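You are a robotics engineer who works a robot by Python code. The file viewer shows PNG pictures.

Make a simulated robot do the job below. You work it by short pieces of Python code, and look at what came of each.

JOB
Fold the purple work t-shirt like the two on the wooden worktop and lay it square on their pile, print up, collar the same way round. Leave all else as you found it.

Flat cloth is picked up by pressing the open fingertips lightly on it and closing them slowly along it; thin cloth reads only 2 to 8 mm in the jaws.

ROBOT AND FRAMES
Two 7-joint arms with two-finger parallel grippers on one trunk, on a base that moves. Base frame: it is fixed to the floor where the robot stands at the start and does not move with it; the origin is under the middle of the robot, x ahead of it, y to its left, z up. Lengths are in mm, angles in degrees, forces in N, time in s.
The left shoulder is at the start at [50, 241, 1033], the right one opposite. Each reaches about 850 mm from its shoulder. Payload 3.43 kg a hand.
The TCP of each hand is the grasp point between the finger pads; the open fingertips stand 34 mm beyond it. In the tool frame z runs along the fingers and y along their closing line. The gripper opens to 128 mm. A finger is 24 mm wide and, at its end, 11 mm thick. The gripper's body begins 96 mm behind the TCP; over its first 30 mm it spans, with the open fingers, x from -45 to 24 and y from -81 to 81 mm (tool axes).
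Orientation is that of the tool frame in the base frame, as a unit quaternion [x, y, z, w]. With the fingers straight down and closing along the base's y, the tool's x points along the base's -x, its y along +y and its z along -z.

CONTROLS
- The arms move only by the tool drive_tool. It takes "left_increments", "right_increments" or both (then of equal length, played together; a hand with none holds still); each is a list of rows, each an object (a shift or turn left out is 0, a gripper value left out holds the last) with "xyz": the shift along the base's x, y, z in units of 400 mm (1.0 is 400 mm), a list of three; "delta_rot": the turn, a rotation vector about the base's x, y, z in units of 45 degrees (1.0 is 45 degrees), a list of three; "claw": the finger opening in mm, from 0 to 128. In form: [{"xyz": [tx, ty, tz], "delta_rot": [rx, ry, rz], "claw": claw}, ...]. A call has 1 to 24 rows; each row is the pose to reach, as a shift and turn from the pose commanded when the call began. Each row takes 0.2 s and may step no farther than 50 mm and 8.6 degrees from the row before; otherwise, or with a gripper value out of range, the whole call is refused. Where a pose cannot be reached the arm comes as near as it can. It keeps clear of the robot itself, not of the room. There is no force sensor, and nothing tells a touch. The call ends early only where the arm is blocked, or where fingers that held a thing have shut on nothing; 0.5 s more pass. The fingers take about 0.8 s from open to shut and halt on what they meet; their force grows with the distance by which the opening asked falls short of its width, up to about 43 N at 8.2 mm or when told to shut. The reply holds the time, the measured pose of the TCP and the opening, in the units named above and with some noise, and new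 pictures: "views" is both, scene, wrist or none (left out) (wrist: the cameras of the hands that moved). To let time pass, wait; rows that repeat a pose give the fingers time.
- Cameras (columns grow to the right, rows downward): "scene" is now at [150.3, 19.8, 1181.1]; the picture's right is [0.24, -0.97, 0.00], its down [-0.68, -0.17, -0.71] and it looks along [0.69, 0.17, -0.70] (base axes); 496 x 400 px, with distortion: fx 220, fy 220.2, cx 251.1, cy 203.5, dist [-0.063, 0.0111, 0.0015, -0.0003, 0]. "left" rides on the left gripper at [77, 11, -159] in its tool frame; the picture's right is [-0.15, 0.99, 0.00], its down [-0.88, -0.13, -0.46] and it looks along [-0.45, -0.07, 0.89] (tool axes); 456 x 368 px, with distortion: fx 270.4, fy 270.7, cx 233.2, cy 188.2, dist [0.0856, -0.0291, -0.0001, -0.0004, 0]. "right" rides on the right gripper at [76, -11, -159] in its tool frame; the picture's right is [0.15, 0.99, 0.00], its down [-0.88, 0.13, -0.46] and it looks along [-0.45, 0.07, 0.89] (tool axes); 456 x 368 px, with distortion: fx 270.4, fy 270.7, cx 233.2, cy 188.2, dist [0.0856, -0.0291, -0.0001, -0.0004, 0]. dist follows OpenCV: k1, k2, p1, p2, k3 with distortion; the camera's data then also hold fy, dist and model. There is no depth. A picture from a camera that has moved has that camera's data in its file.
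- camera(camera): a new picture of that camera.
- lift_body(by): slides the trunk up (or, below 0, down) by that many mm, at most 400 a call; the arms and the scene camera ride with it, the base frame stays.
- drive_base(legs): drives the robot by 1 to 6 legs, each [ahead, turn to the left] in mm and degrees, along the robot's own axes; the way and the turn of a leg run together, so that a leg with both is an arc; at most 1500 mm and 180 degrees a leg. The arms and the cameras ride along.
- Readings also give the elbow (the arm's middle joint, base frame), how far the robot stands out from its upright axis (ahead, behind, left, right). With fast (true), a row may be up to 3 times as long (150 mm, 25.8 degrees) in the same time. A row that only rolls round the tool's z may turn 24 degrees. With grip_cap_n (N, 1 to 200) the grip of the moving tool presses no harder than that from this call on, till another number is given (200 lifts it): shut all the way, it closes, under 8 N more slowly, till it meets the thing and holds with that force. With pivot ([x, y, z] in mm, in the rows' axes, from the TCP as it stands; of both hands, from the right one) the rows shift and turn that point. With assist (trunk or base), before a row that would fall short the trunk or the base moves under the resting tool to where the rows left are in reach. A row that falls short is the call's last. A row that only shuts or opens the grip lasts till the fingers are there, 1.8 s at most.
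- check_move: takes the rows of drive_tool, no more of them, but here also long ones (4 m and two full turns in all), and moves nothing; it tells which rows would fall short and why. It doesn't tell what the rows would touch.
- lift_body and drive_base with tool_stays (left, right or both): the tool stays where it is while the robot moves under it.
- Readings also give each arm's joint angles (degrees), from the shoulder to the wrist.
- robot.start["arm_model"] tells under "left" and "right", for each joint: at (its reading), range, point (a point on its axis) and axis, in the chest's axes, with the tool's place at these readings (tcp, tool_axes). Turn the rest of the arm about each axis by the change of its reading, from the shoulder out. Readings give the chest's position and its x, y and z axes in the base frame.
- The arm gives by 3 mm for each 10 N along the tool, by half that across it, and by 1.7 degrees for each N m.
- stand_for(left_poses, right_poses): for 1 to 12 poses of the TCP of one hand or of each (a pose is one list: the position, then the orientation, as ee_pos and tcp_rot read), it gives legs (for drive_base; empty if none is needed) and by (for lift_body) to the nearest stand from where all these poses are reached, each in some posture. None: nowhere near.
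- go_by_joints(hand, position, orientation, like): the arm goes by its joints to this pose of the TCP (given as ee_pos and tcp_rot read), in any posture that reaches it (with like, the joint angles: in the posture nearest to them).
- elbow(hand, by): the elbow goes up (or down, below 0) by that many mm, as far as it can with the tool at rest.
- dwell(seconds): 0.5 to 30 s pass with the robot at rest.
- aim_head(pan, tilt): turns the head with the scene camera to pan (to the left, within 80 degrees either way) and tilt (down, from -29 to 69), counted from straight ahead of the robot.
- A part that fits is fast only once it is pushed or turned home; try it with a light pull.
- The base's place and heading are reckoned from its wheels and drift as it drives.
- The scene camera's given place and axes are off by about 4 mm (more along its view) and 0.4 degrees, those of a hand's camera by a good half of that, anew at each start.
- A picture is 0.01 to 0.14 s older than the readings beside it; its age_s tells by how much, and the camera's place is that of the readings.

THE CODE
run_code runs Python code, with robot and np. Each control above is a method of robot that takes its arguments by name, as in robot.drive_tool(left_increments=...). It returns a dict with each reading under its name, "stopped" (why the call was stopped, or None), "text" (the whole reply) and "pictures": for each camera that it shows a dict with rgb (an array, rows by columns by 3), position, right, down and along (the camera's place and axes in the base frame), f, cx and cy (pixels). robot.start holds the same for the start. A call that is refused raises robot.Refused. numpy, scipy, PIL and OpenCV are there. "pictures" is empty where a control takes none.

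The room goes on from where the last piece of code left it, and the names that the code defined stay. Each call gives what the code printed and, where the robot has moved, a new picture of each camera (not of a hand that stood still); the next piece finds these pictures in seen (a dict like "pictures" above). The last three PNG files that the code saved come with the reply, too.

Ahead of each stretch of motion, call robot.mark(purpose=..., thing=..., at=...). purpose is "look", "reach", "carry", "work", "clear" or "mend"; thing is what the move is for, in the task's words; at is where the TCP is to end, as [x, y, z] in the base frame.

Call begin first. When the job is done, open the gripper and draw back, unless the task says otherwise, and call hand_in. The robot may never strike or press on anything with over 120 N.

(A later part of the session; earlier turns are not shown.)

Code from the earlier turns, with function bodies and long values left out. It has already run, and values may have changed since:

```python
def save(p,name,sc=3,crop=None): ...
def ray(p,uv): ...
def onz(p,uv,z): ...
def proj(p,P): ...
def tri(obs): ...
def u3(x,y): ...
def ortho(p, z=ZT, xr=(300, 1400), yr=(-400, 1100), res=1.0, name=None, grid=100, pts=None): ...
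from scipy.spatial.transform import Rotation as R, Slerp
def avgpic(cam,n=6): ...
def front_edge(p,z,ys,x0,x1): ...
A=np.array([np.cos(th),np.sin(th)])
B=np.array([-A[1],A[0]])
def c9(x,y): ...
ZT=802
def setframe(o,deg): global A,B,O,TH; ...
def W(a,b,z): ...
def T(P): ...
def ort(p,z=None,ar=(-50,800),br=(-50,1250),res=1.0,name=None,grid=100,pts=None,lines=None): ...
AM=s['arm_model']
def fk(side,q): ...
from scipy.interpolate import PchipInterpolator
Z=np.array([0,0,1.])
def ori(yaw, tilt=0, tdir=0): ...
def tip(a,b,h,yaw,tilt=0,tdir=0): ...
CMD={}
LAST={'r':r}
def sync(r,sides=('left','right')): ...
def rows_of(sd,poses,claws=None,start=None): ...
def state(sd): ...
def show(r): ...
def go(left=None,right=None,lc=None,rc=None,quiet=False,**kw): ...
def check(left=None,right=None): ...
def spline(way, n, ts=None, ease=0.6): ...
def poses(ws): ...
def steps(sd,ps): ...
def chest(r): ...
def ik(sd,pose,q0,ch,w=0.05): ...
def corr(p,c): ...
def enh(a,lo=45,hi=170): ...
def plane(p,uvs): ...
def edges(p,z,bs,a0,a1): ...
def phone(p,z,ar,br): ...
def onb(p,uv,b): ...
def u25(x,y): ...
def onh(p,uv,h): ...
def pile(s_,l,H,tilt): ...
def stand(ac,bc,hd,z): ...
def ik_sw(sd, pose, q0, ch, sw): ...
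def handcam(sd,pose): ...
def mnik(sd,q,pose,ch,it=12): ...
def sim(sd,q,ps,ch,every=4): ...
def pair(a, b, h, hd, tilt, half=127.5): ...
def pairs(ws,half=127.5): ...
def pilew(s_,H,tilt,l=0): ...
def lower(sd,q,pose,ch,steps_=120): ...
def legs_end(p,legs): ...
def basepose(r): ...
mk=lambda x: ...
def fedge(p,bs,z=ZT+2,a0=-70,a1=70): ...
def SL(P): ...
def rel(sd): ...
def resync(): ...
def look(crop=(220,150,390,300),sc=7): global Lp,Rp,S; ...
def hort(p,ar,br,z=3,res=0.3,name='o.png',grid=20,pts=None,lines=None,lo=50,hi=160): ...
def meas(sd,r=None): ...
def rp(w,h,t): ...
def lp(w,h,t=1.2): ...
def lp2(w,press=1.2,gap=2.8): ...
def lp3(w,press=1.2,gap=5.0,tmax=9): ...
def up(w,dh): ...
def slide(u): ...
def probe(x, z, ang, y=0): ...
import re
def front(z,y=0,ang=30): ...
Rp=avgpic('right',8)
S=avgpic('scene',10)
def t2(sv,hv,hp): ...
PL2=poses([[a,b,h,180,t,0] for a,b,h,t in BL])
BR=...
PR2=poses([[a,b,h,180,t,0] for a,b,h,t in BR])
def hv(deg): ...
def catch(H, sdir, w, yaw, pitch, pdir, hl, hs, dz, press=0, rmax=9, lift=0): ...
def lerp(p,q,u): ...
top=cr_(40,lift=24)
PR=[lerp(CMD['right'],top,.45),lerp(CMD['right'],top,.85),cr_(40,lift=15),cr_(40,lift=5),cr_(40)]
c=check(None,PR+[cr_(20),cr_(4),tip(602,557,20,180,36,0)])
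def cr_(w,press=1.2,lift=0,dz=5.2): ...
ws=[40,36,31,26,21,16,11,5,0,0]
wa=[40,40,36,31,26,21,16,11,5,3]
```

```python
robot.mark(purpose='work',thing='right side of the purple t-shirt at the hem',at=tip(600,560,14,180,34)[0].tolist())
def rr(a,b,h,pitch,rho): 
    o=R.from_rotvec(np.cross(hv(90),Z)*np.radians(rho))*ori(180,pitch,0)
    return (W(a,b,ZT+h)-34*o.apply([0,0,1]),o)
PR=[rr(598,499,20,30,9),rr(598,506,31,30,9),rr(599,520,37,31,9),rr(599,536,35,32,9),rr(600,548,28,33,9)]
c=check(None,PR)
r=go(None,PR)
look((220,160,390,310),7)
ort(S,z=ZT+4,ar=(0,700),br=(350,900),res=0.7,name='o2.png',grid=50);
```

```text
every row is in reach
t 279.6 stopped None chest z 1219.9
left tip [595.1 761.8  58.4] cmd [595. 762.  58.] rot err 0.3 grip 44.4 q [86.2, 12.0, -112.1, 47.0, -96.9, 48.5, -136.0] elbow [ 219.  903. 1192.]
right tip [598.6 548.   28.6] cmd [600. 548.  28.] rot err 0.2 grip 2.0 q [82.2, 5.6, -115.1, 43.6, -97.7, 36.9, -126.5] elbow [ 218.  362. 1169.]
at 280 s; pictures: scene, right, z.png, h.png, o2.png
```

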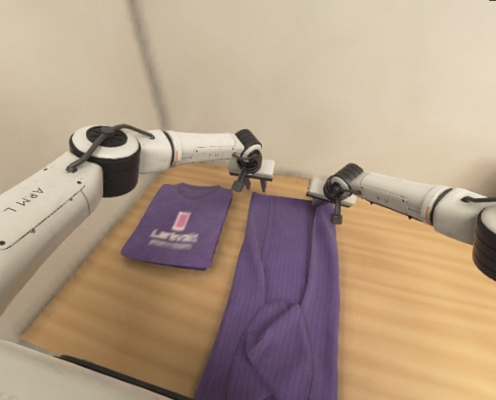

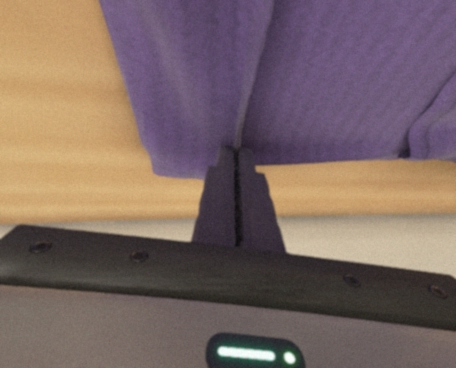

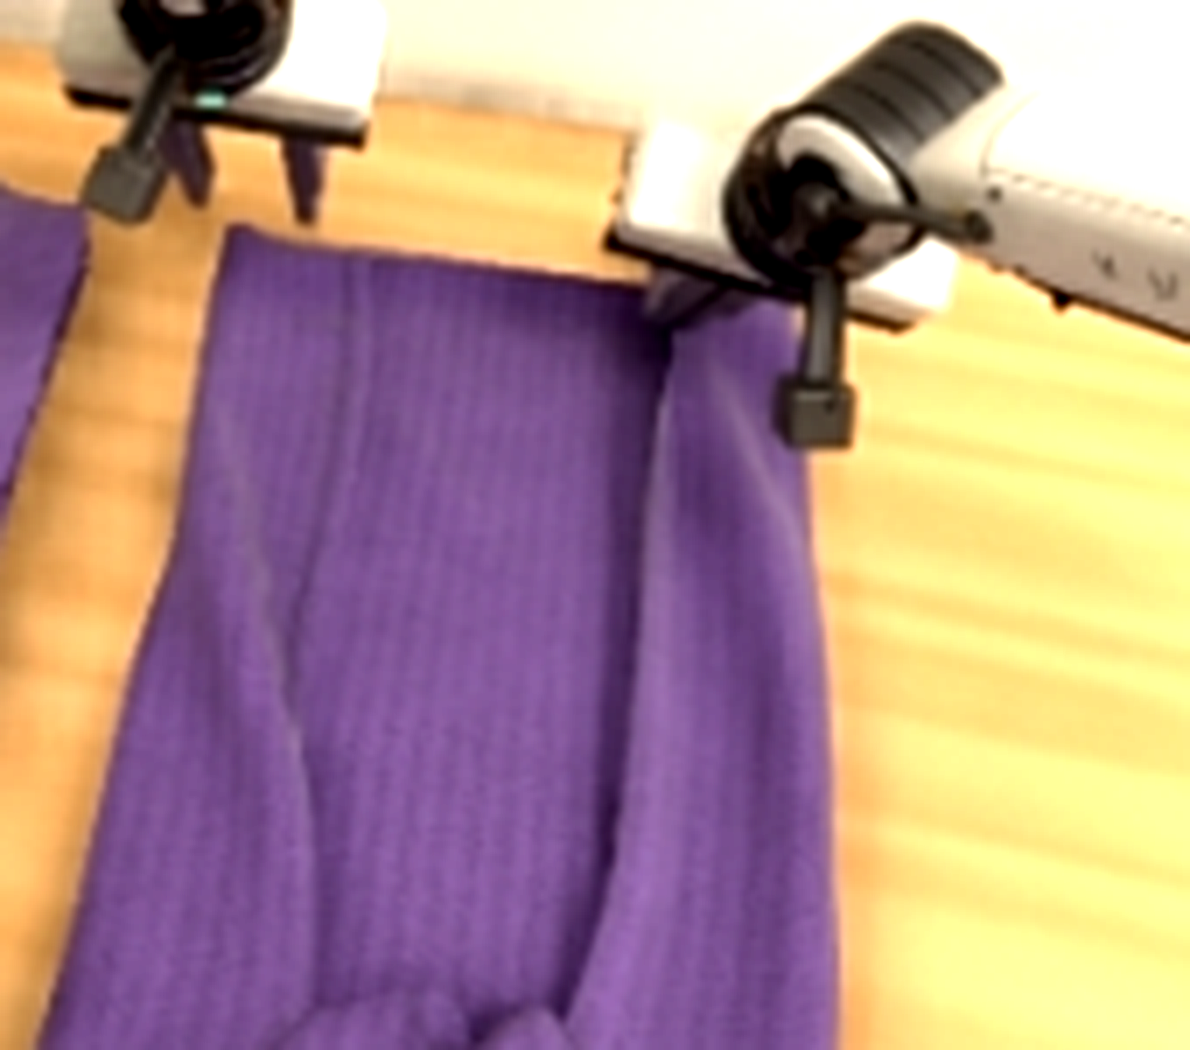

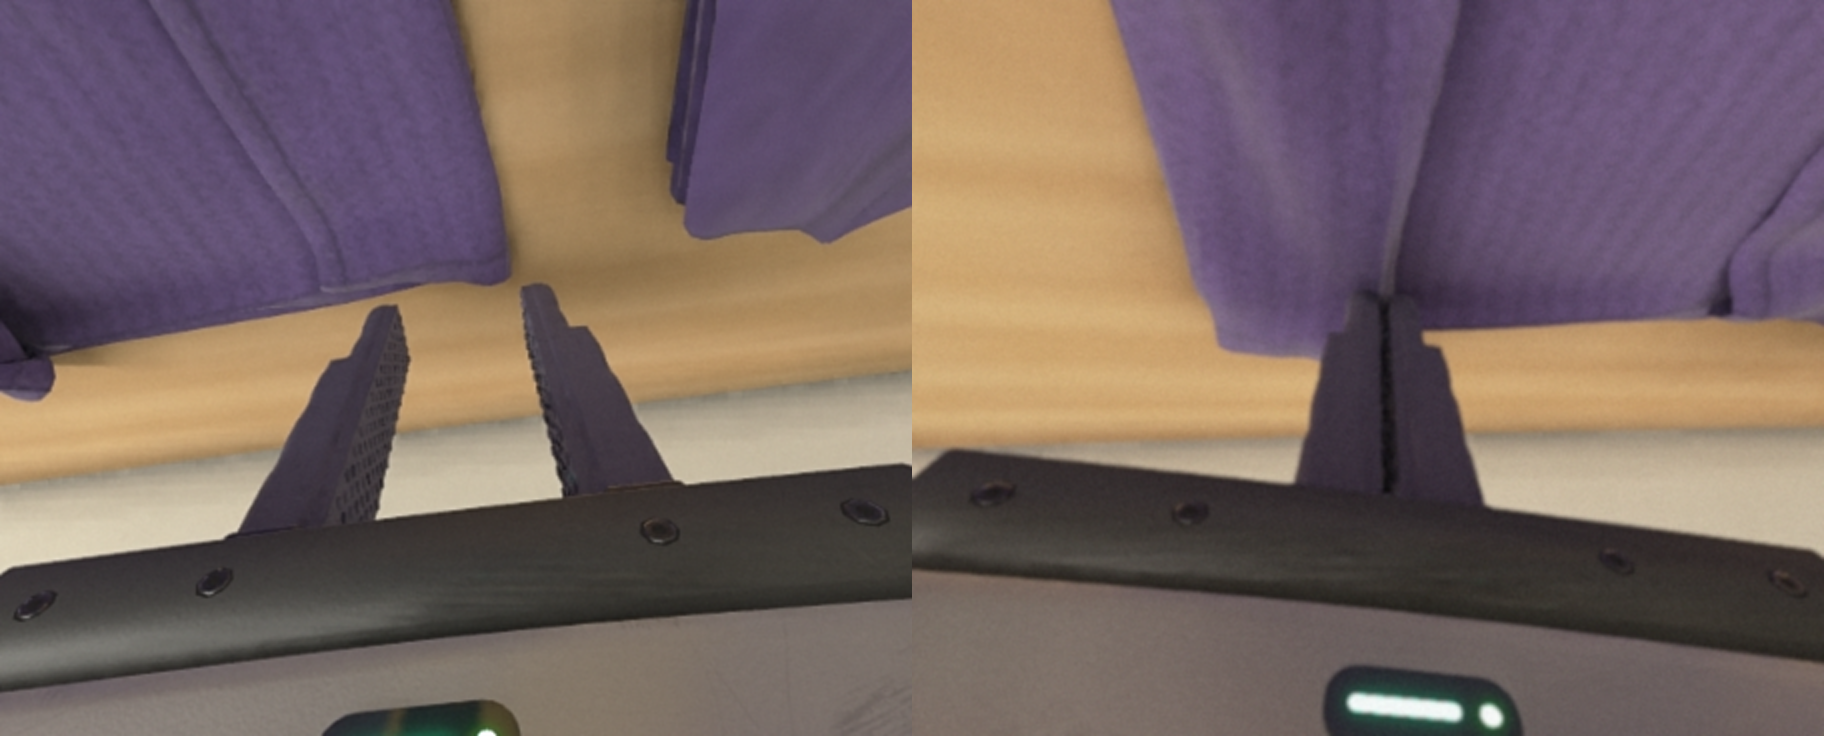

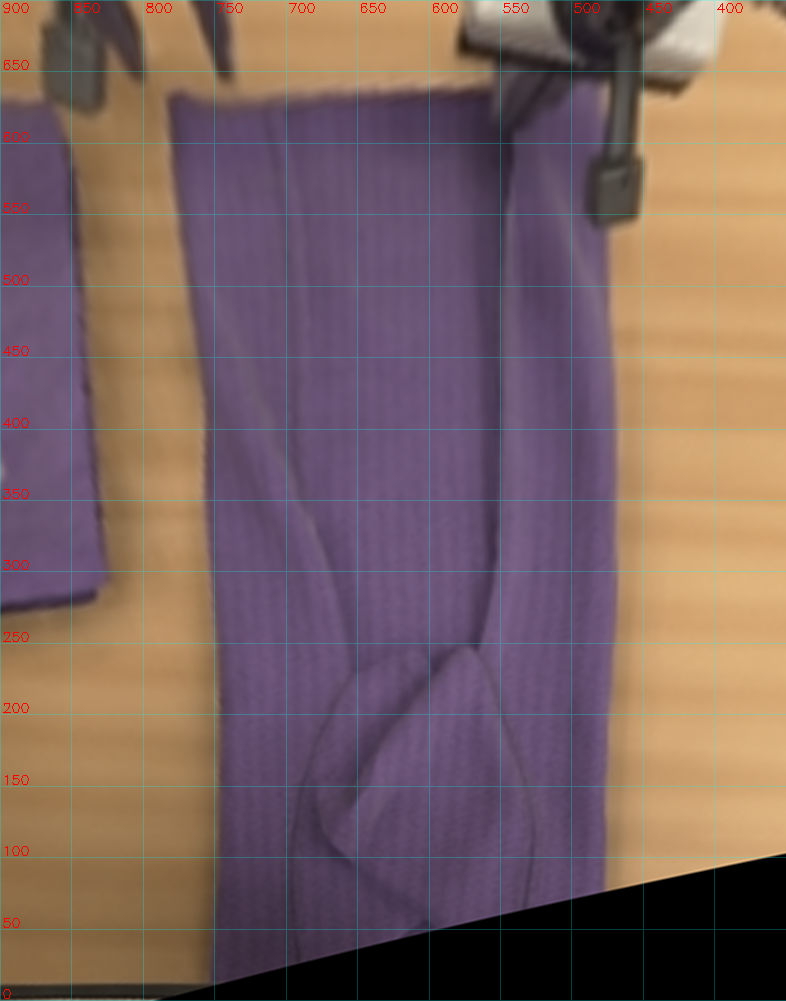

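```python
print(onh(Rp,[152,172],6),onh(Rp,[128,100],6),onh(Rp,[100,0],6))
PR=[rr(601,557,20,34,7),rr(602,563,15,34,5),rr(602,564,14.5,34,5),rr(602,569,15,35,5),rr(602,576,16,35,6),rr(602,579,22,35,7),rr(598,572,42,34,7)]
c=check(None,PR)
r=go(None,PR,None,[0,0,14,26,32,32,32])
Lp=avgpic('left',6)
hort(Lp,(480,680),(620,820),res=0.22,z=8);
print(onh(Lp,[160,145],8),onh(Lp,[148,118],8),onh(Lp,[255,138],6),onh(Lp,[245,85],6))
```

```text
[643.9 480.1   6. ] [559.8 476.8   6. ] [502.8 477.1   6. ]
every row is in reach
t 281.6 stopped None chest z 1219.8
left tip [595.1 761.9  58.2] cmd [595. 762.  58.] rot err 0.3 grip 44.4 q [86.2, 12.1, -112.1, 47.0, -96.9, 48.4, -136.0] elbow [ 219.  903. 1192.]
right tip [596.3 572.2  41.7] cmd [598. 572.  42.] rot err 0.4 grip 31.8 q [84.0, 2.2, -116.9, 44.4, -101.2, 39.0, -120.3] elbow [ 220.  380. 1178.]
[614. 693.   8.] [581.7 694.5   8. ] [624.1 782.4   6. ] [565.9 778.1   6. ]
at 282 s; pictures: scene, right, o.png
```

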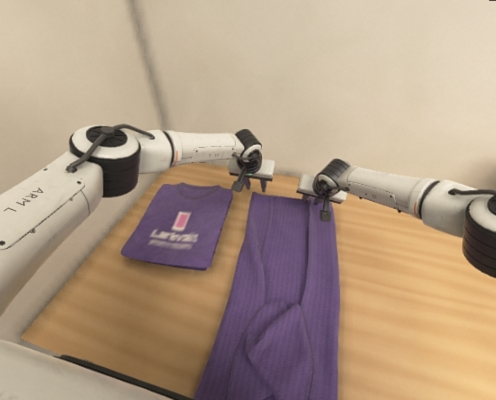

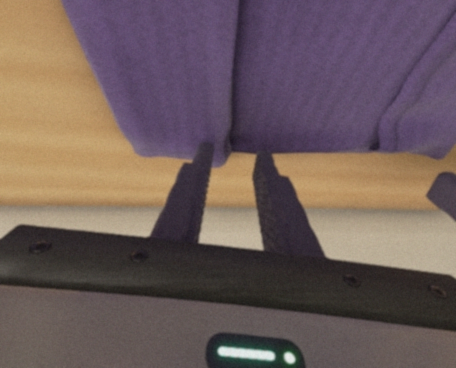

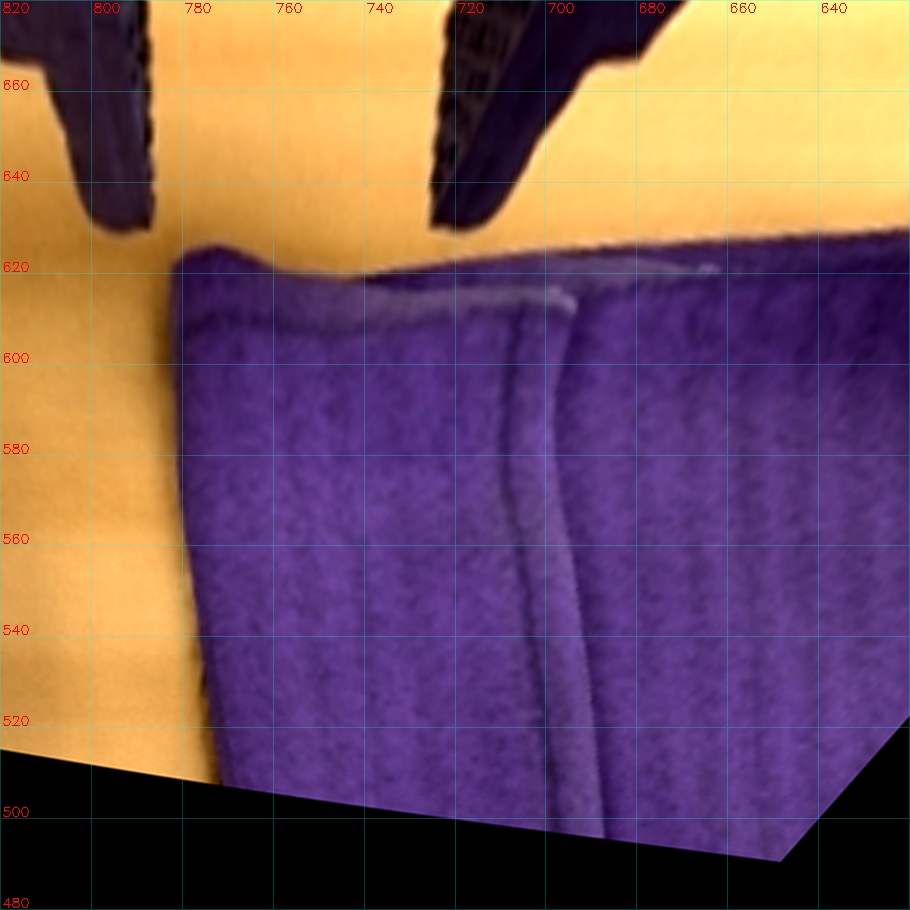

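```python
c0,Rc=chest(LAST['r'])
def front(z,y=0,ang=30):
    c=robot.check_move(right_increments=rows_of('right',[probe(420,z,ang,-100+y),probe(300,z,ang,y),probe(-60,z,ang,y)]))
    m=re.search(r'row (\d): ([^;]*); short by ([\d.]+)',c['text'])
    return (m.group(1),m.group(2)[-22:],float(m.group(3))-60) if m else c['text'][:40]
for z in (900,940,980,1020,1060): print(z,front(z))
bp=basepose(LAST['r']);qR=np.array(LAST['r']['right_joint angles']);qL=np.array(LAST['r']['left_joint angles'])
for zc in (1220,1120,1070):
  for pd in (30,38,45):
    for t in (36,42,48):
        ch=stand(bp[0],bp[1],bp[2],zc)
        p=tip(642,489,8,pd,t,pd)
        w=ch[1].T@(p[0]-236*p[1].apply([0,0,1])-ch[0])-np.array([50,-241,0])
        print(zc,pd,t,round(np.linalg.norm(w)),end=' | ')
    print()
p=CMD['right'];w=Rc.T@(p[0]-236*p[1].apply([0,0,1])-c0)-np.array([50,-241,0]);print(np.linalg.norm(w),qR)
print(AM['right']['range'],AM['left']['range'])
for q4 in (0,10,20,30,40,60):
    q=qR.copy();q[3]=q4;print(q4,np.linalg.norm(fk('right',q)[2][5]-np.array([50,-241,0])).round(1),end='; ')
```

```text
900 ('1', '(1 is at the shoulder)', 80.0)
940 ('1', '(1 is at the shoulder)', 78.0)
980 ('1', '(1 is at the shoulder)', 78.0)
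1020 ('1', '(1 is at the shoulder)', 75.0)
1060 ('1', '(1 is at the shoulder)', 78.0)
1220 30 36 624 | 1220 30 42 611 | 1220 30 48 602 | 
1220 38 36 635 | 1220 38 42 624 | 1220 38 48 616 | 
1220 45 36 647 | 1220 45 42 638 | 1220 45 48 632 | 
1120 30 36 600 | 1120 30 42 584 | 1120 30 48 571 | 
1120 38 36 612 | 1120 38 42 598 | 1120 38 48 586 | 
1120 45 36 624 | 1120 45 42 612 | 1120 45 48 603 | 
1070 30 36 595 | 1070 30 42 577 | 1070 30 48 562 | 
1070 38 36 606 | 1070 38 42 590 | 1070 38 48 577 | 
1070 45 36 619 | 1070 45 42 605 | 1070 45 48 594 | 
581.7932683818151 [  84.     2.2 -116.9   44.4 -101.2   39.  -120.3]
[[-66.0, 170.0], [-23.0, 147.0], [-147.0, 147.0], [2.0, 144.0], [-164.0, 164.0], [-115.0, 115.0], [-172.0, 172.0]] [[-66.0, 170.0], [-23.0, 147.0], [-147.0, 147.0], [2.0, 144.0], [-164.0, 164.0], [-115.0, 115.0], [-172.0, 172.0]]
0 610.0; 10 611.1; 20 607.6; 30 599.5; 40 586.8; 60 548.2;
at 282 s; pictures: scene
```

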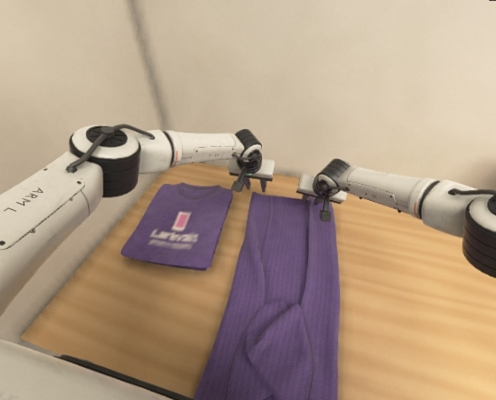

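```python
def front(z,y=0,ang=30):
    c=robot.check_move(right_increments=rows_of('right',[tip(254,505,52,180),probe(300,830,ang,-100+y),probe(260,z,ang,y),probe(-60,z,ang,y)]))
    m=re.search(r'row (\d): ([^;]*); short by ([\d.]+)',c['text'])
    return (m.group(1),m.group(2)[-22:],float(m.group(3))-60) if m else c['text'][:40]
for z in (800,900,930,960,1000,1040,1080): print(z,front(z))
```

```text
800 ('2', '(1 is at the shoulder)', 13.0)
900 ('2', '(1 is at the shoulder)', 13.0)
930 ('2', '(1 is at the shoulder)', 13.0)
960 ('2', '(1 is at the shoulder)', 13.0)
1000 ('2', '(1 is at the shoulder)', 13.0)
1040 ('2', '(1 is at the shoulder)', 13.0)
1080 ('2', '(1 is at the shoulder)', 13.0)
at 282 s; pictures: scene
```

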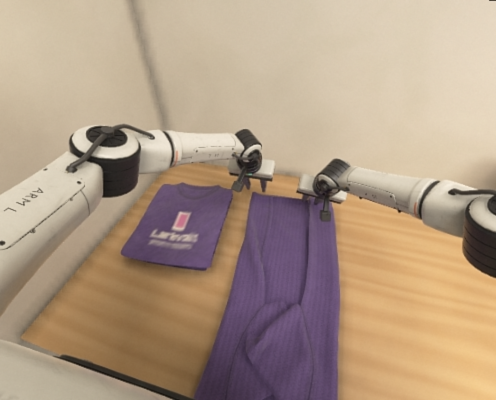

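```python
bp=basepose(LAST['r'])
def front2(sd,z,yaw,t,td):
    sg=1 if sd=='left' else -1
    ps=[tip(300,bp[1]+sg*110,max(z-ZT,60),180),tip(200,bp[1]+sg*30,z-ZT,yaw,t,td),tip(bp[0]-60,bp[1]+sg*30,z-ZT,yaw,t,td)]
    c=robot.check_move(**{sd+'_increments':rows_of(sd,ps)})
    m=re.search(r'row (\d): ([^;]*); short by ([\d.]+)',c['text'])
    return (m.group(1),m.group(2)[-22:],float(m.group(3))-60) if m else c['text'][:40]
for z in (850,900,930,960,1000,1050): print(z,front2('left',z,270,55,225),front2('right',z,90,55,135),front2('right',z,135,60,135))
```

```text
850 ('3', " meet the robot's body", 136.0) ('3', " meet the robot's body", 132.0) ('3', " meet the robot's body", 131.0)
900 ('3', " meet the robot's body", 136.0) ('3', " meet the robot's body", 132.0) ('3', " meet the robot's body", 131.0)
930 ('3', " meet the robot's body", 150.0) ('3', " meet the robot's body", 142.0) ('3', " meet the robot's body", 133.0)
960 ('3', " meet the robot's body", 168.0) ('3', " meet the robot's body", 163.0) ('3', " meet the robot's body", 162.0)
1000 ('3', " meet the robot's body", 168.0) ('3', " meet the robot's body", 163.0) ('3', " meet the robot's body", 164.0)
1050 ('3', " meet the robot's body", 168.0) ('3', " meet the robot's body", 163.0) ('3', " meet the robot's body", 164.0)
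at 282 s; pictures: scene
```

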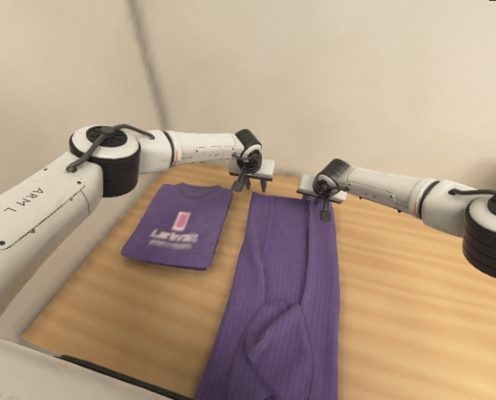

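```python
def cl_(w,press=1.2,lift=0,dz=4.2): return catch((590,724),270,w,180,24,0,2.0,6.2,dz,press,lift=lift)
robot.mark(purpose='reach',thing='left flap of the purple t-shirt at the hem',at=cl_(40)[0].tolist())
r=robot.lift_body(by=-100,tool_stays='both');LAST['r']=r;sync(r);show(r)
cr=state('right')
# right hand to above its hem corner, camera on the upper side
hov=tip(615,478,55,35,38,35)
mid=tip(590,470,70,110,30,15)
def path(ps,n,ease=.15):
    from scipy.spatial.transform import Slerp
    dd=[0]+[max(np.linalg.norm(ps[i+1][0]-ps[i][0])/50,np.degrees((ps[i+1][1]*ps[i][1].inv()).magnitude())/8.6) for i in range(len(ps)-1)]
    ts=np.cumsum(dd);tot=ts[-1];ts=ts/tot
    u=np.arange(1,n+1)/n;u=(1-ease)*u+ease*(0.5-0.5*np.cos(np.pi*u))
    P=PchipInterpolator(ts,np.array([p[0] for p in ps]),axis=0)(u);Q=Slerp(ts,R.concatenate([p[1] for p in ps]))(np.clip(u,0,1))
    return [(P[i],Q[i]) for i in range(n)]
PR=path([CMD['right'],tip(590,500,62,155,32,5),mid,hov],19,ease=0.05)
PL=[CMD['left']]*7+path([CMD['left'],cl_(40,lift=22)],9,ease=.7)+[cl_(40,lift=12),cl_(40,lift=4),cl_(40)]
print(steps('left',PL),steps('right',PR));c=check(PL,PR)
for i in range(0,19,2):
    pr,o=PR[i];cam=T(pr+o.apply([90,-11,-159]))[0];pl,ol=PL[i];print(i,T(pr)[0].round(),cam.round(),T(pl+ol.apply([0,-81,-110]))[0].round(),T(pl+ol.apply([0,81,-110]))[0].round())
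```

```text
t 283.8 stopped None chest z 1119.3
left tip [594.7 762.   58.7] cmd [594.7 762.   58.7] rot err 0.0 grip 44.4 q [96.8, 15.0, -110.3, 53.2, -92.4, 57.3, -137.3] elbow [ 216.  918. 1148.]
right tip [596.4 571.9  43. ] cmd [596.4 571.9  43. ] rot err 0.0 grip 31.8 q [95.8, 6.3, -115.1, 54.0, -95.9, 47.0, -120.8] elbow [ 221.  358. 1142.]
(np.float64(10.0), np.float64(0.9885617961108557)) (np.float64(30.767180579545684), np.float64(8.016603883910498))
every row is in reach
0 [575. 539. 881.] [411. 533. 963.] [527. 681. 988.] [527. 843. 988.]
2 [572. 498. 893.] [415. 520. 984.] [527. 681. 988.] [527. 843. 988.]
4 [572. 481. 898.] [425. 521. 999.] [527. 681. 988.] [527. 843. 988.]
6 [572. 470. 900.] [ 440.  523. 1016.] [527. 681. 988.] [527. 843. 988.]
8 [574. 466. 901.] [ 460.  527. 1031.] [528. 674. 985.] [528. 836. 983.]
10 [577. 465. 901.] [ 484.  524. 1047.] [529. 661. 980.] [529. 823. 974.]
12 [581. 465. 899.] [ 509.  515. 1059.] [530. 647. 975.] [530. 809. 965.]
14 [586. 465. 895.] [ 532.  500. 1066.] [531. 637. 971.] [531. 799. 957.]
16 [592. 465. 890.] [ 553.  481. 1068.] [531. 635. 959.] [531. 796. 946.]
18 [598. 466. 884.] [ 569.  460. 1064.] [531. 635. 947.] [531. 796. 934.]
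at 284 s; pictures: scene
```

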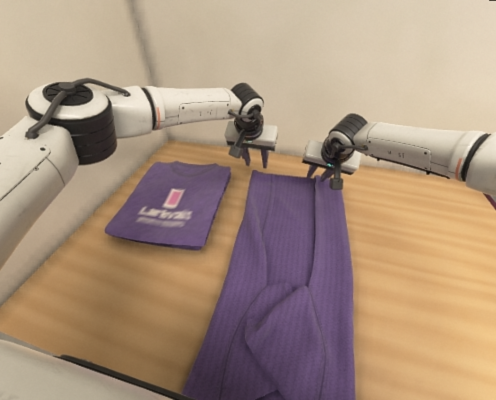

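```python
r=go(PL,PR,[40]*19,[42]*19)
look(None)
```

```text
t 288.2 stopped None chest z 1119.5
left tip [590.3 704.4   8. ] cmd [590.  704.    7.5] rot err 0.5 grip 39.4 q [89.5, 5.9, -107.1, 40.4, -88.4, 56.4, -141.1] elbow [ 223.  870. 1111.]
right tip [615.  477.8  55. ] cmd [615. 478.  55.] rot err 0.5 grip 41.8 q [90.6, 23.6, -103.7, 50.9, -73.0, 42.1, -12.8] elbow [ 204.  268. 1118.]
at 288 s; pictures: scene, right, left, h.png
```

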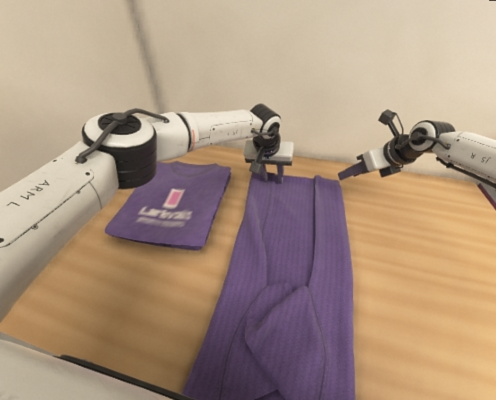

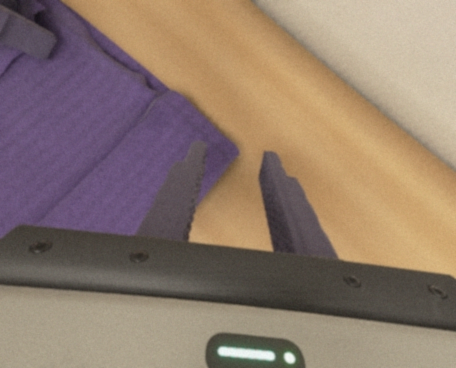

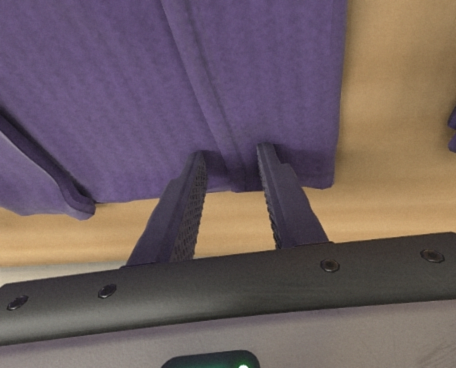

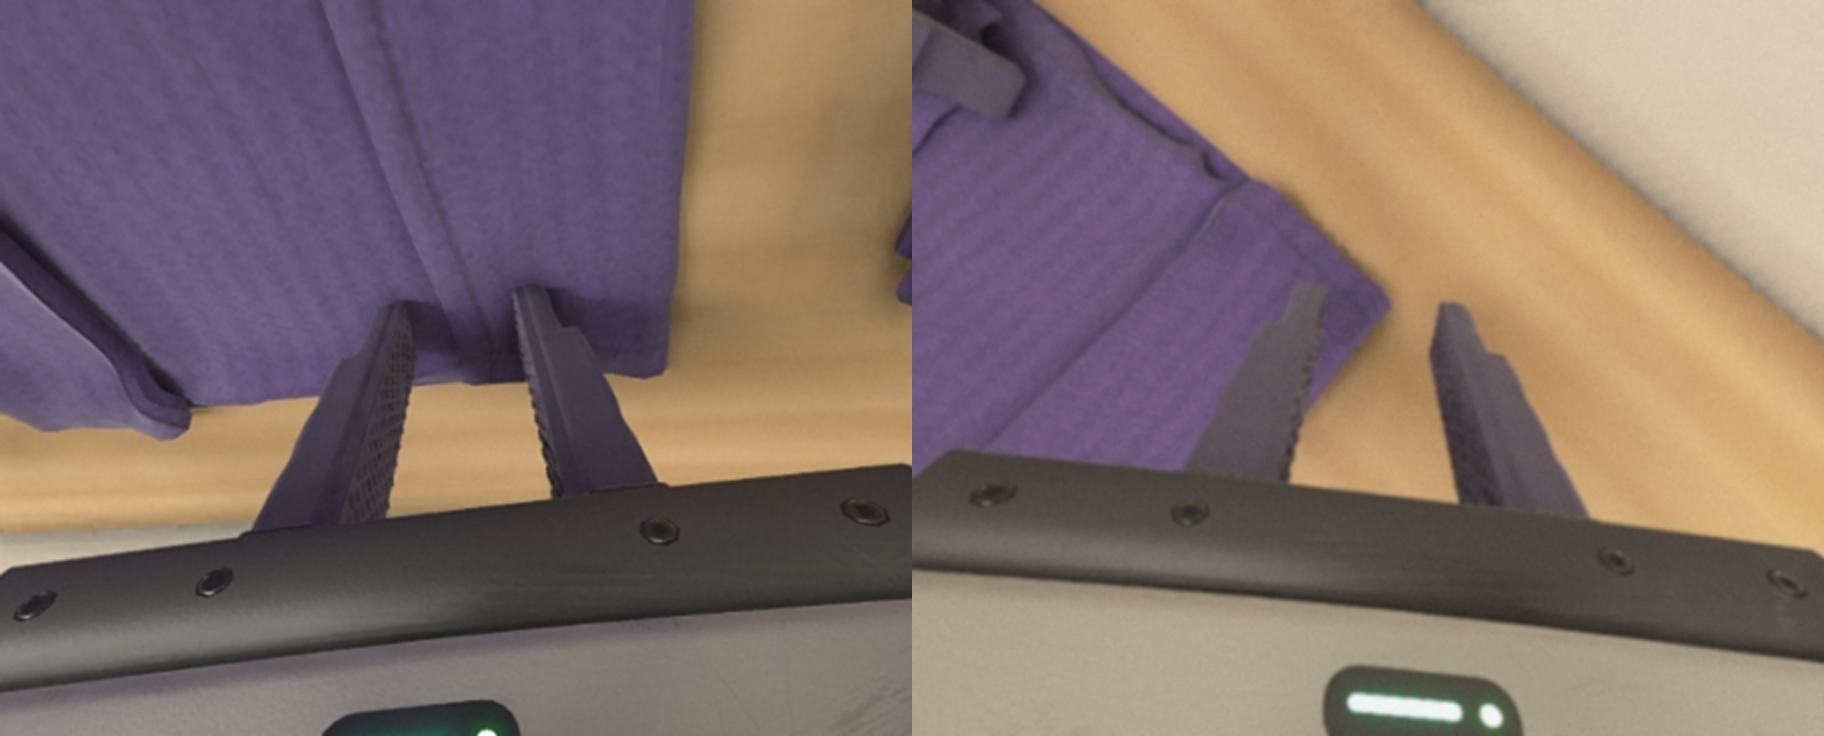

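```python
def cl_(w,press=1.2,lift=0,dz=3.7): return catch((590,724),270,w,180,24,0,1.8,6.1,dz,press,lift=lift)
ws=[36,31,26,21,16,11,5,0,0];wa=[40,36,31,26,21,16,11,5,3]
r=go([cl_(w,lift=0.8*(w<17)) for w in wa],None,ws,None)
look(None)
```

```text
t 290.5 stopped None chest z 1119.4
left tip [589.9 722.4   9.6] cmd [590.  722.5  10.4] rot err 0.1 grip 5.2 q [89.2, 12.0, -105.0, 45.1, -86.7, 53.9, -142.9] elbow [ 220.  902. 1110.]
right tip [615.  478.2  54.6] cmd [615. 478.  55.] rot err 0.4 grip 41.8 q [90.6, 23.5, -103.7, 50.8, -72.9, 42.2, -13.0] elbow [ 204.  268. 1118.]
at 290 s; pictures: scene, left, h.png
```

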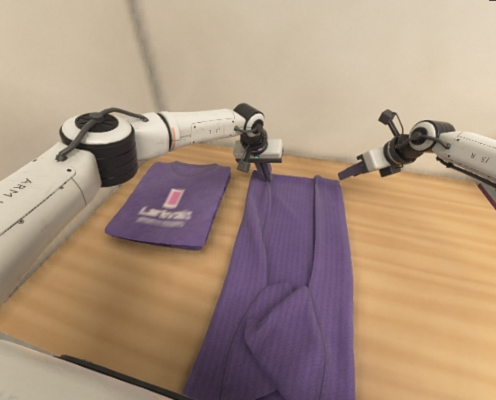

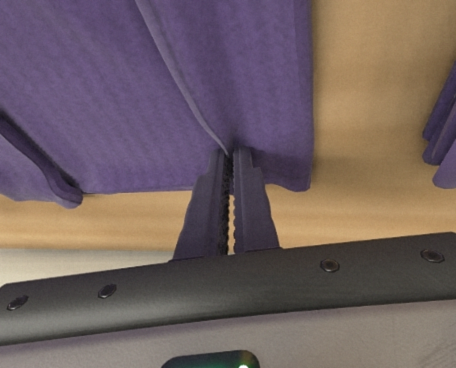

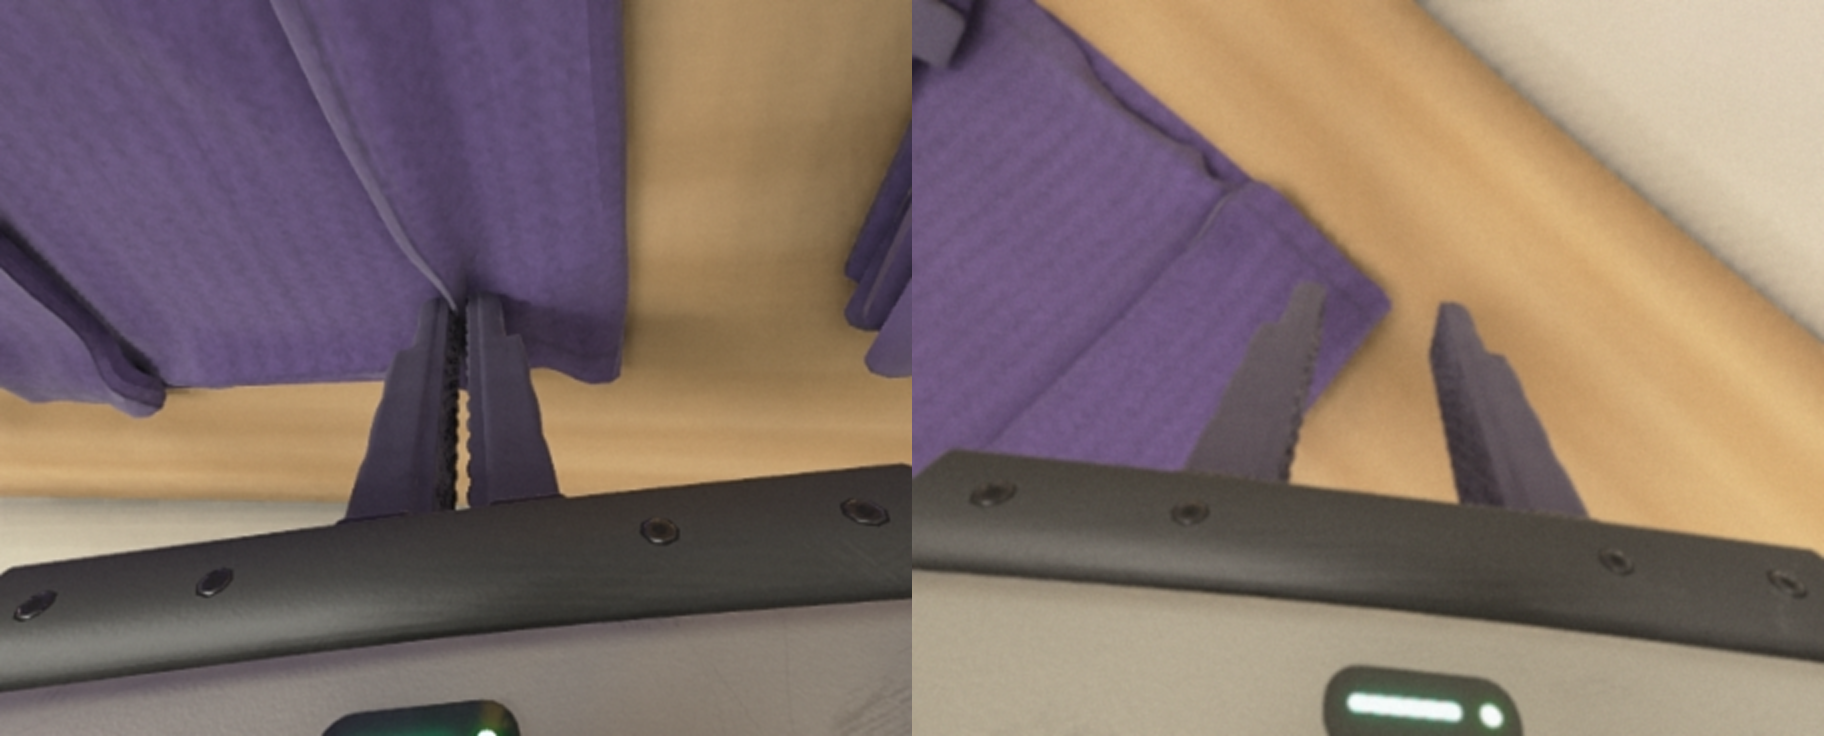

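```python
robot.mark(purpose='work',thing='left side of the purple t-shirt at the hem',at=tip(592,666,13,180,27)[0].tolist())
def ll(a,b,h,pitch,rho): 
    o=R.from_rotvec(np.cross(hv(270),Z)*np.radians(rho))*ori(180,pitch,0)
    return (W(a,b,ZT+h)-34*o.apply([0,0,1]),o)
PL=[ll(590,722,18,24,9),ll(591,715,28,24,9),ll(592,702,33,25,9),ll(593,688,31,26,9),ll(594,678,25,27,9)]
c=check(PL,None)
r=go(PL,None)
look((220,130,390,280),7)
ort(S,z=ZT+4,ar=(0,700),br=(350,900),res=0.7,name='o2.png',grid=50);
```

```text
every row is in reach
t 291.9 stopped None chest z 1119.4
left tip [594.2 677.7  24.8] cmd [594. 678.  25.] rot err 0.1 grip 5.2 q [90.5, 7.1, -105.9, 44.8, -89.6, 52.8, -136.5] elbow [ 223.  876. 1117.]
right tip [615.  478.2  54.5] cmd [615. 478.  55.] rot err 0.4 grip 41.8 q [90.6, 23.5, -103.7, 50.8, -72.9, 42.2, -13.0] elbow [ 204.  268. 1118.]
at 292 s; pictures: scene, left, z.png, h.png, o2.png
```

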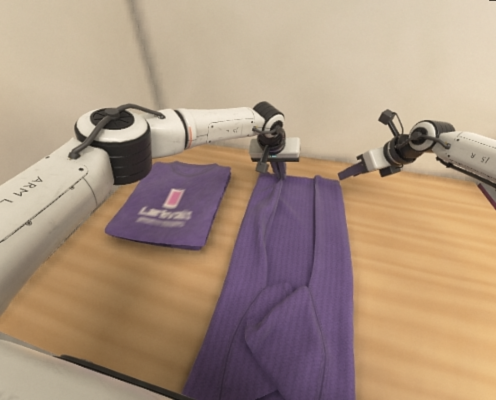

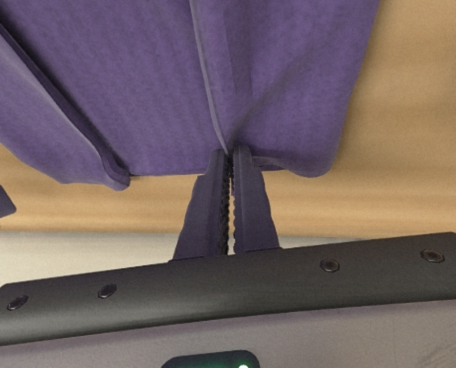

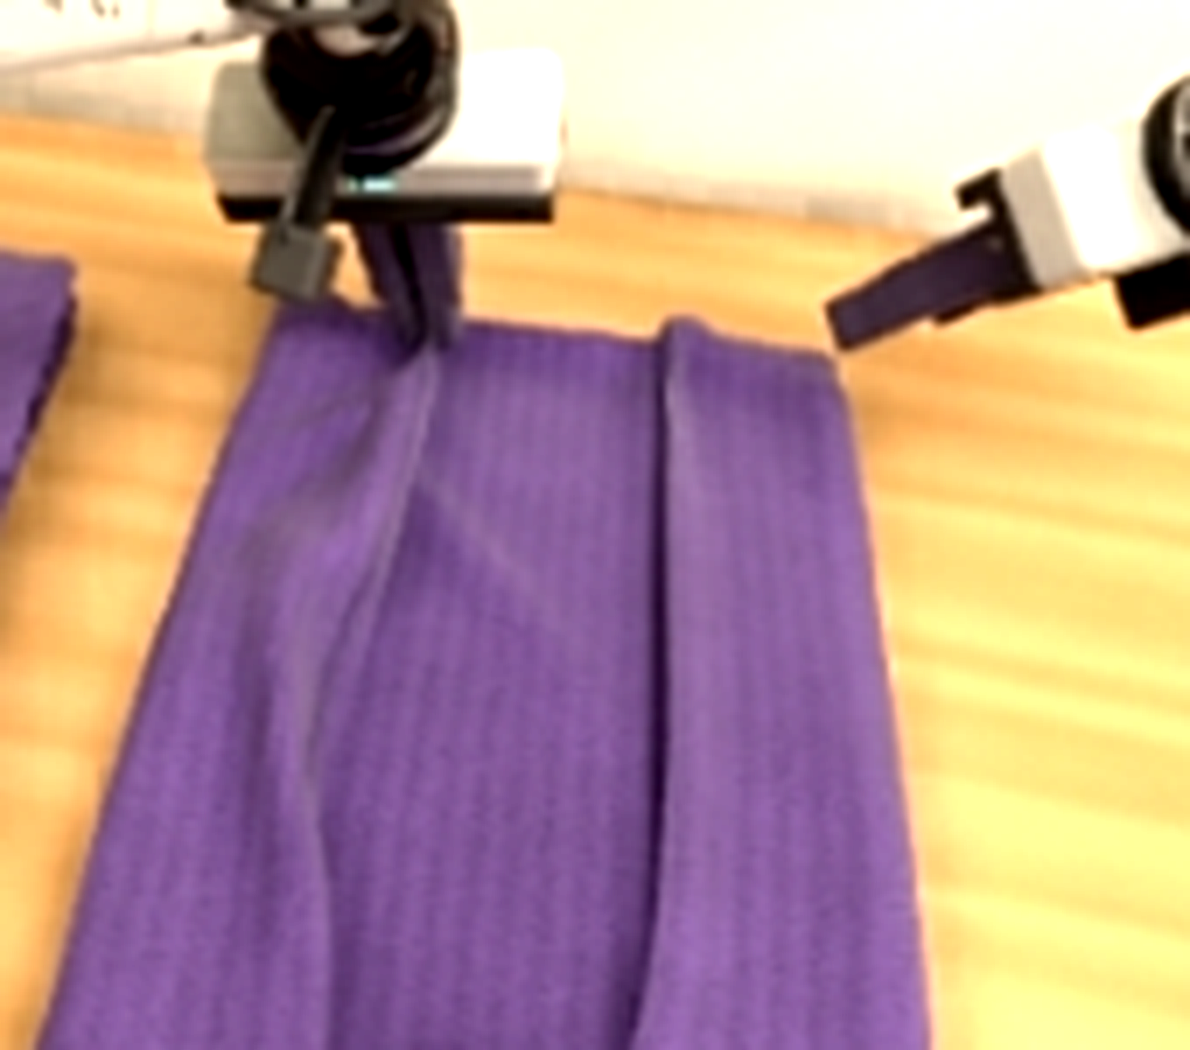

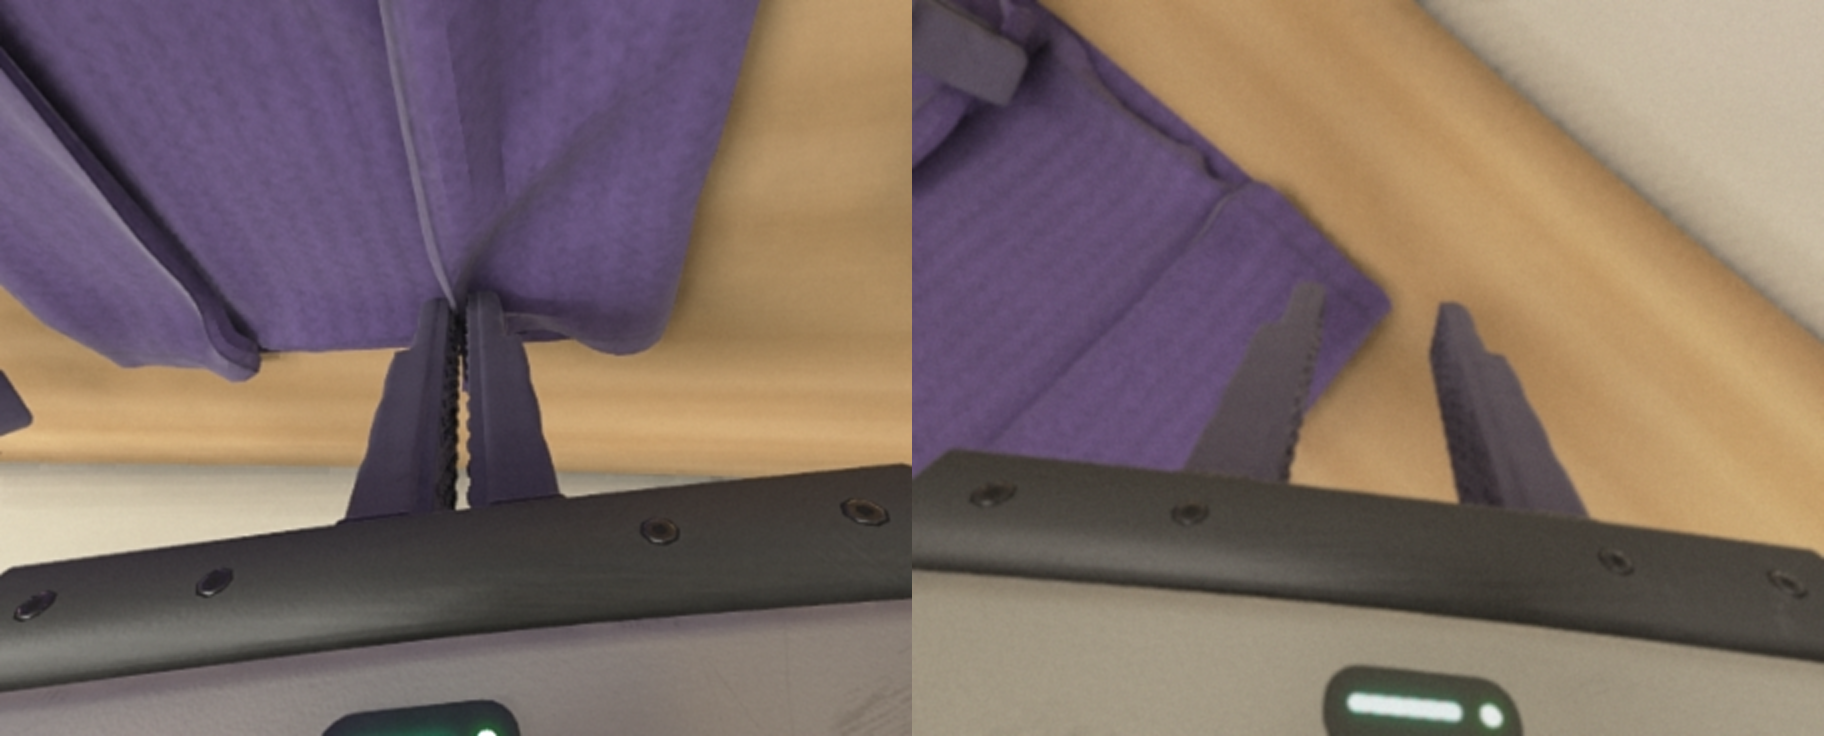

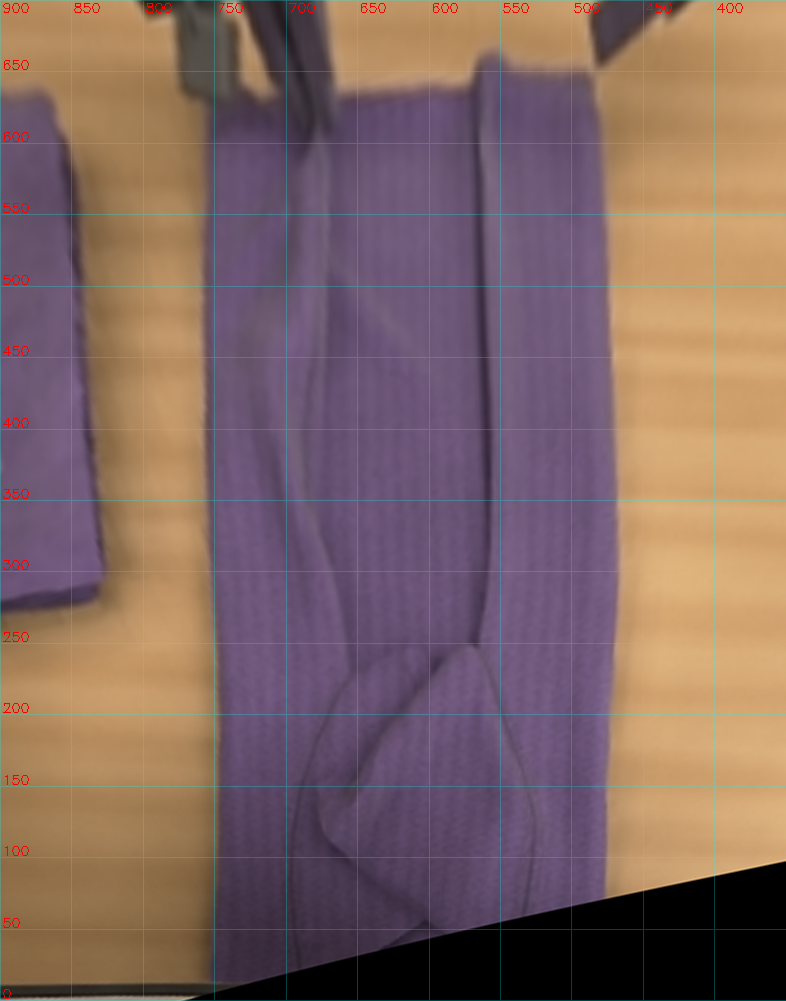

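```python
PL=[ll(598,673,21,28,8),ll(603,669,16,29,6),ll(605,667,13.5,29,5)]
c=check(PL,None)
r=go(PL,None)
look((220,130,390,330),5.5)
```

```text
every row is in reach
t 293.1 stopped None chest z 1119.4
left tip [605.1 666.8  12.7] cmd [605.  667.   13.5] rot err 0.2 grip 5.2 q [88.8, 0.7, -108.0, 37.0, -92.1, 52.7, -136.7] elbow [ 223.  841. 1107.]
right tip [615.  478.3  54.6] cmd [615. 478.  55.] rot err 0.4 grip 41.8 q [90.6, 23.5, -103.7, 50.8, -72.9, 42.2, -13.0] elbow [ 204.  268. 1118.]
at 293 s; pictures: scene, left, z.png, h.png
```

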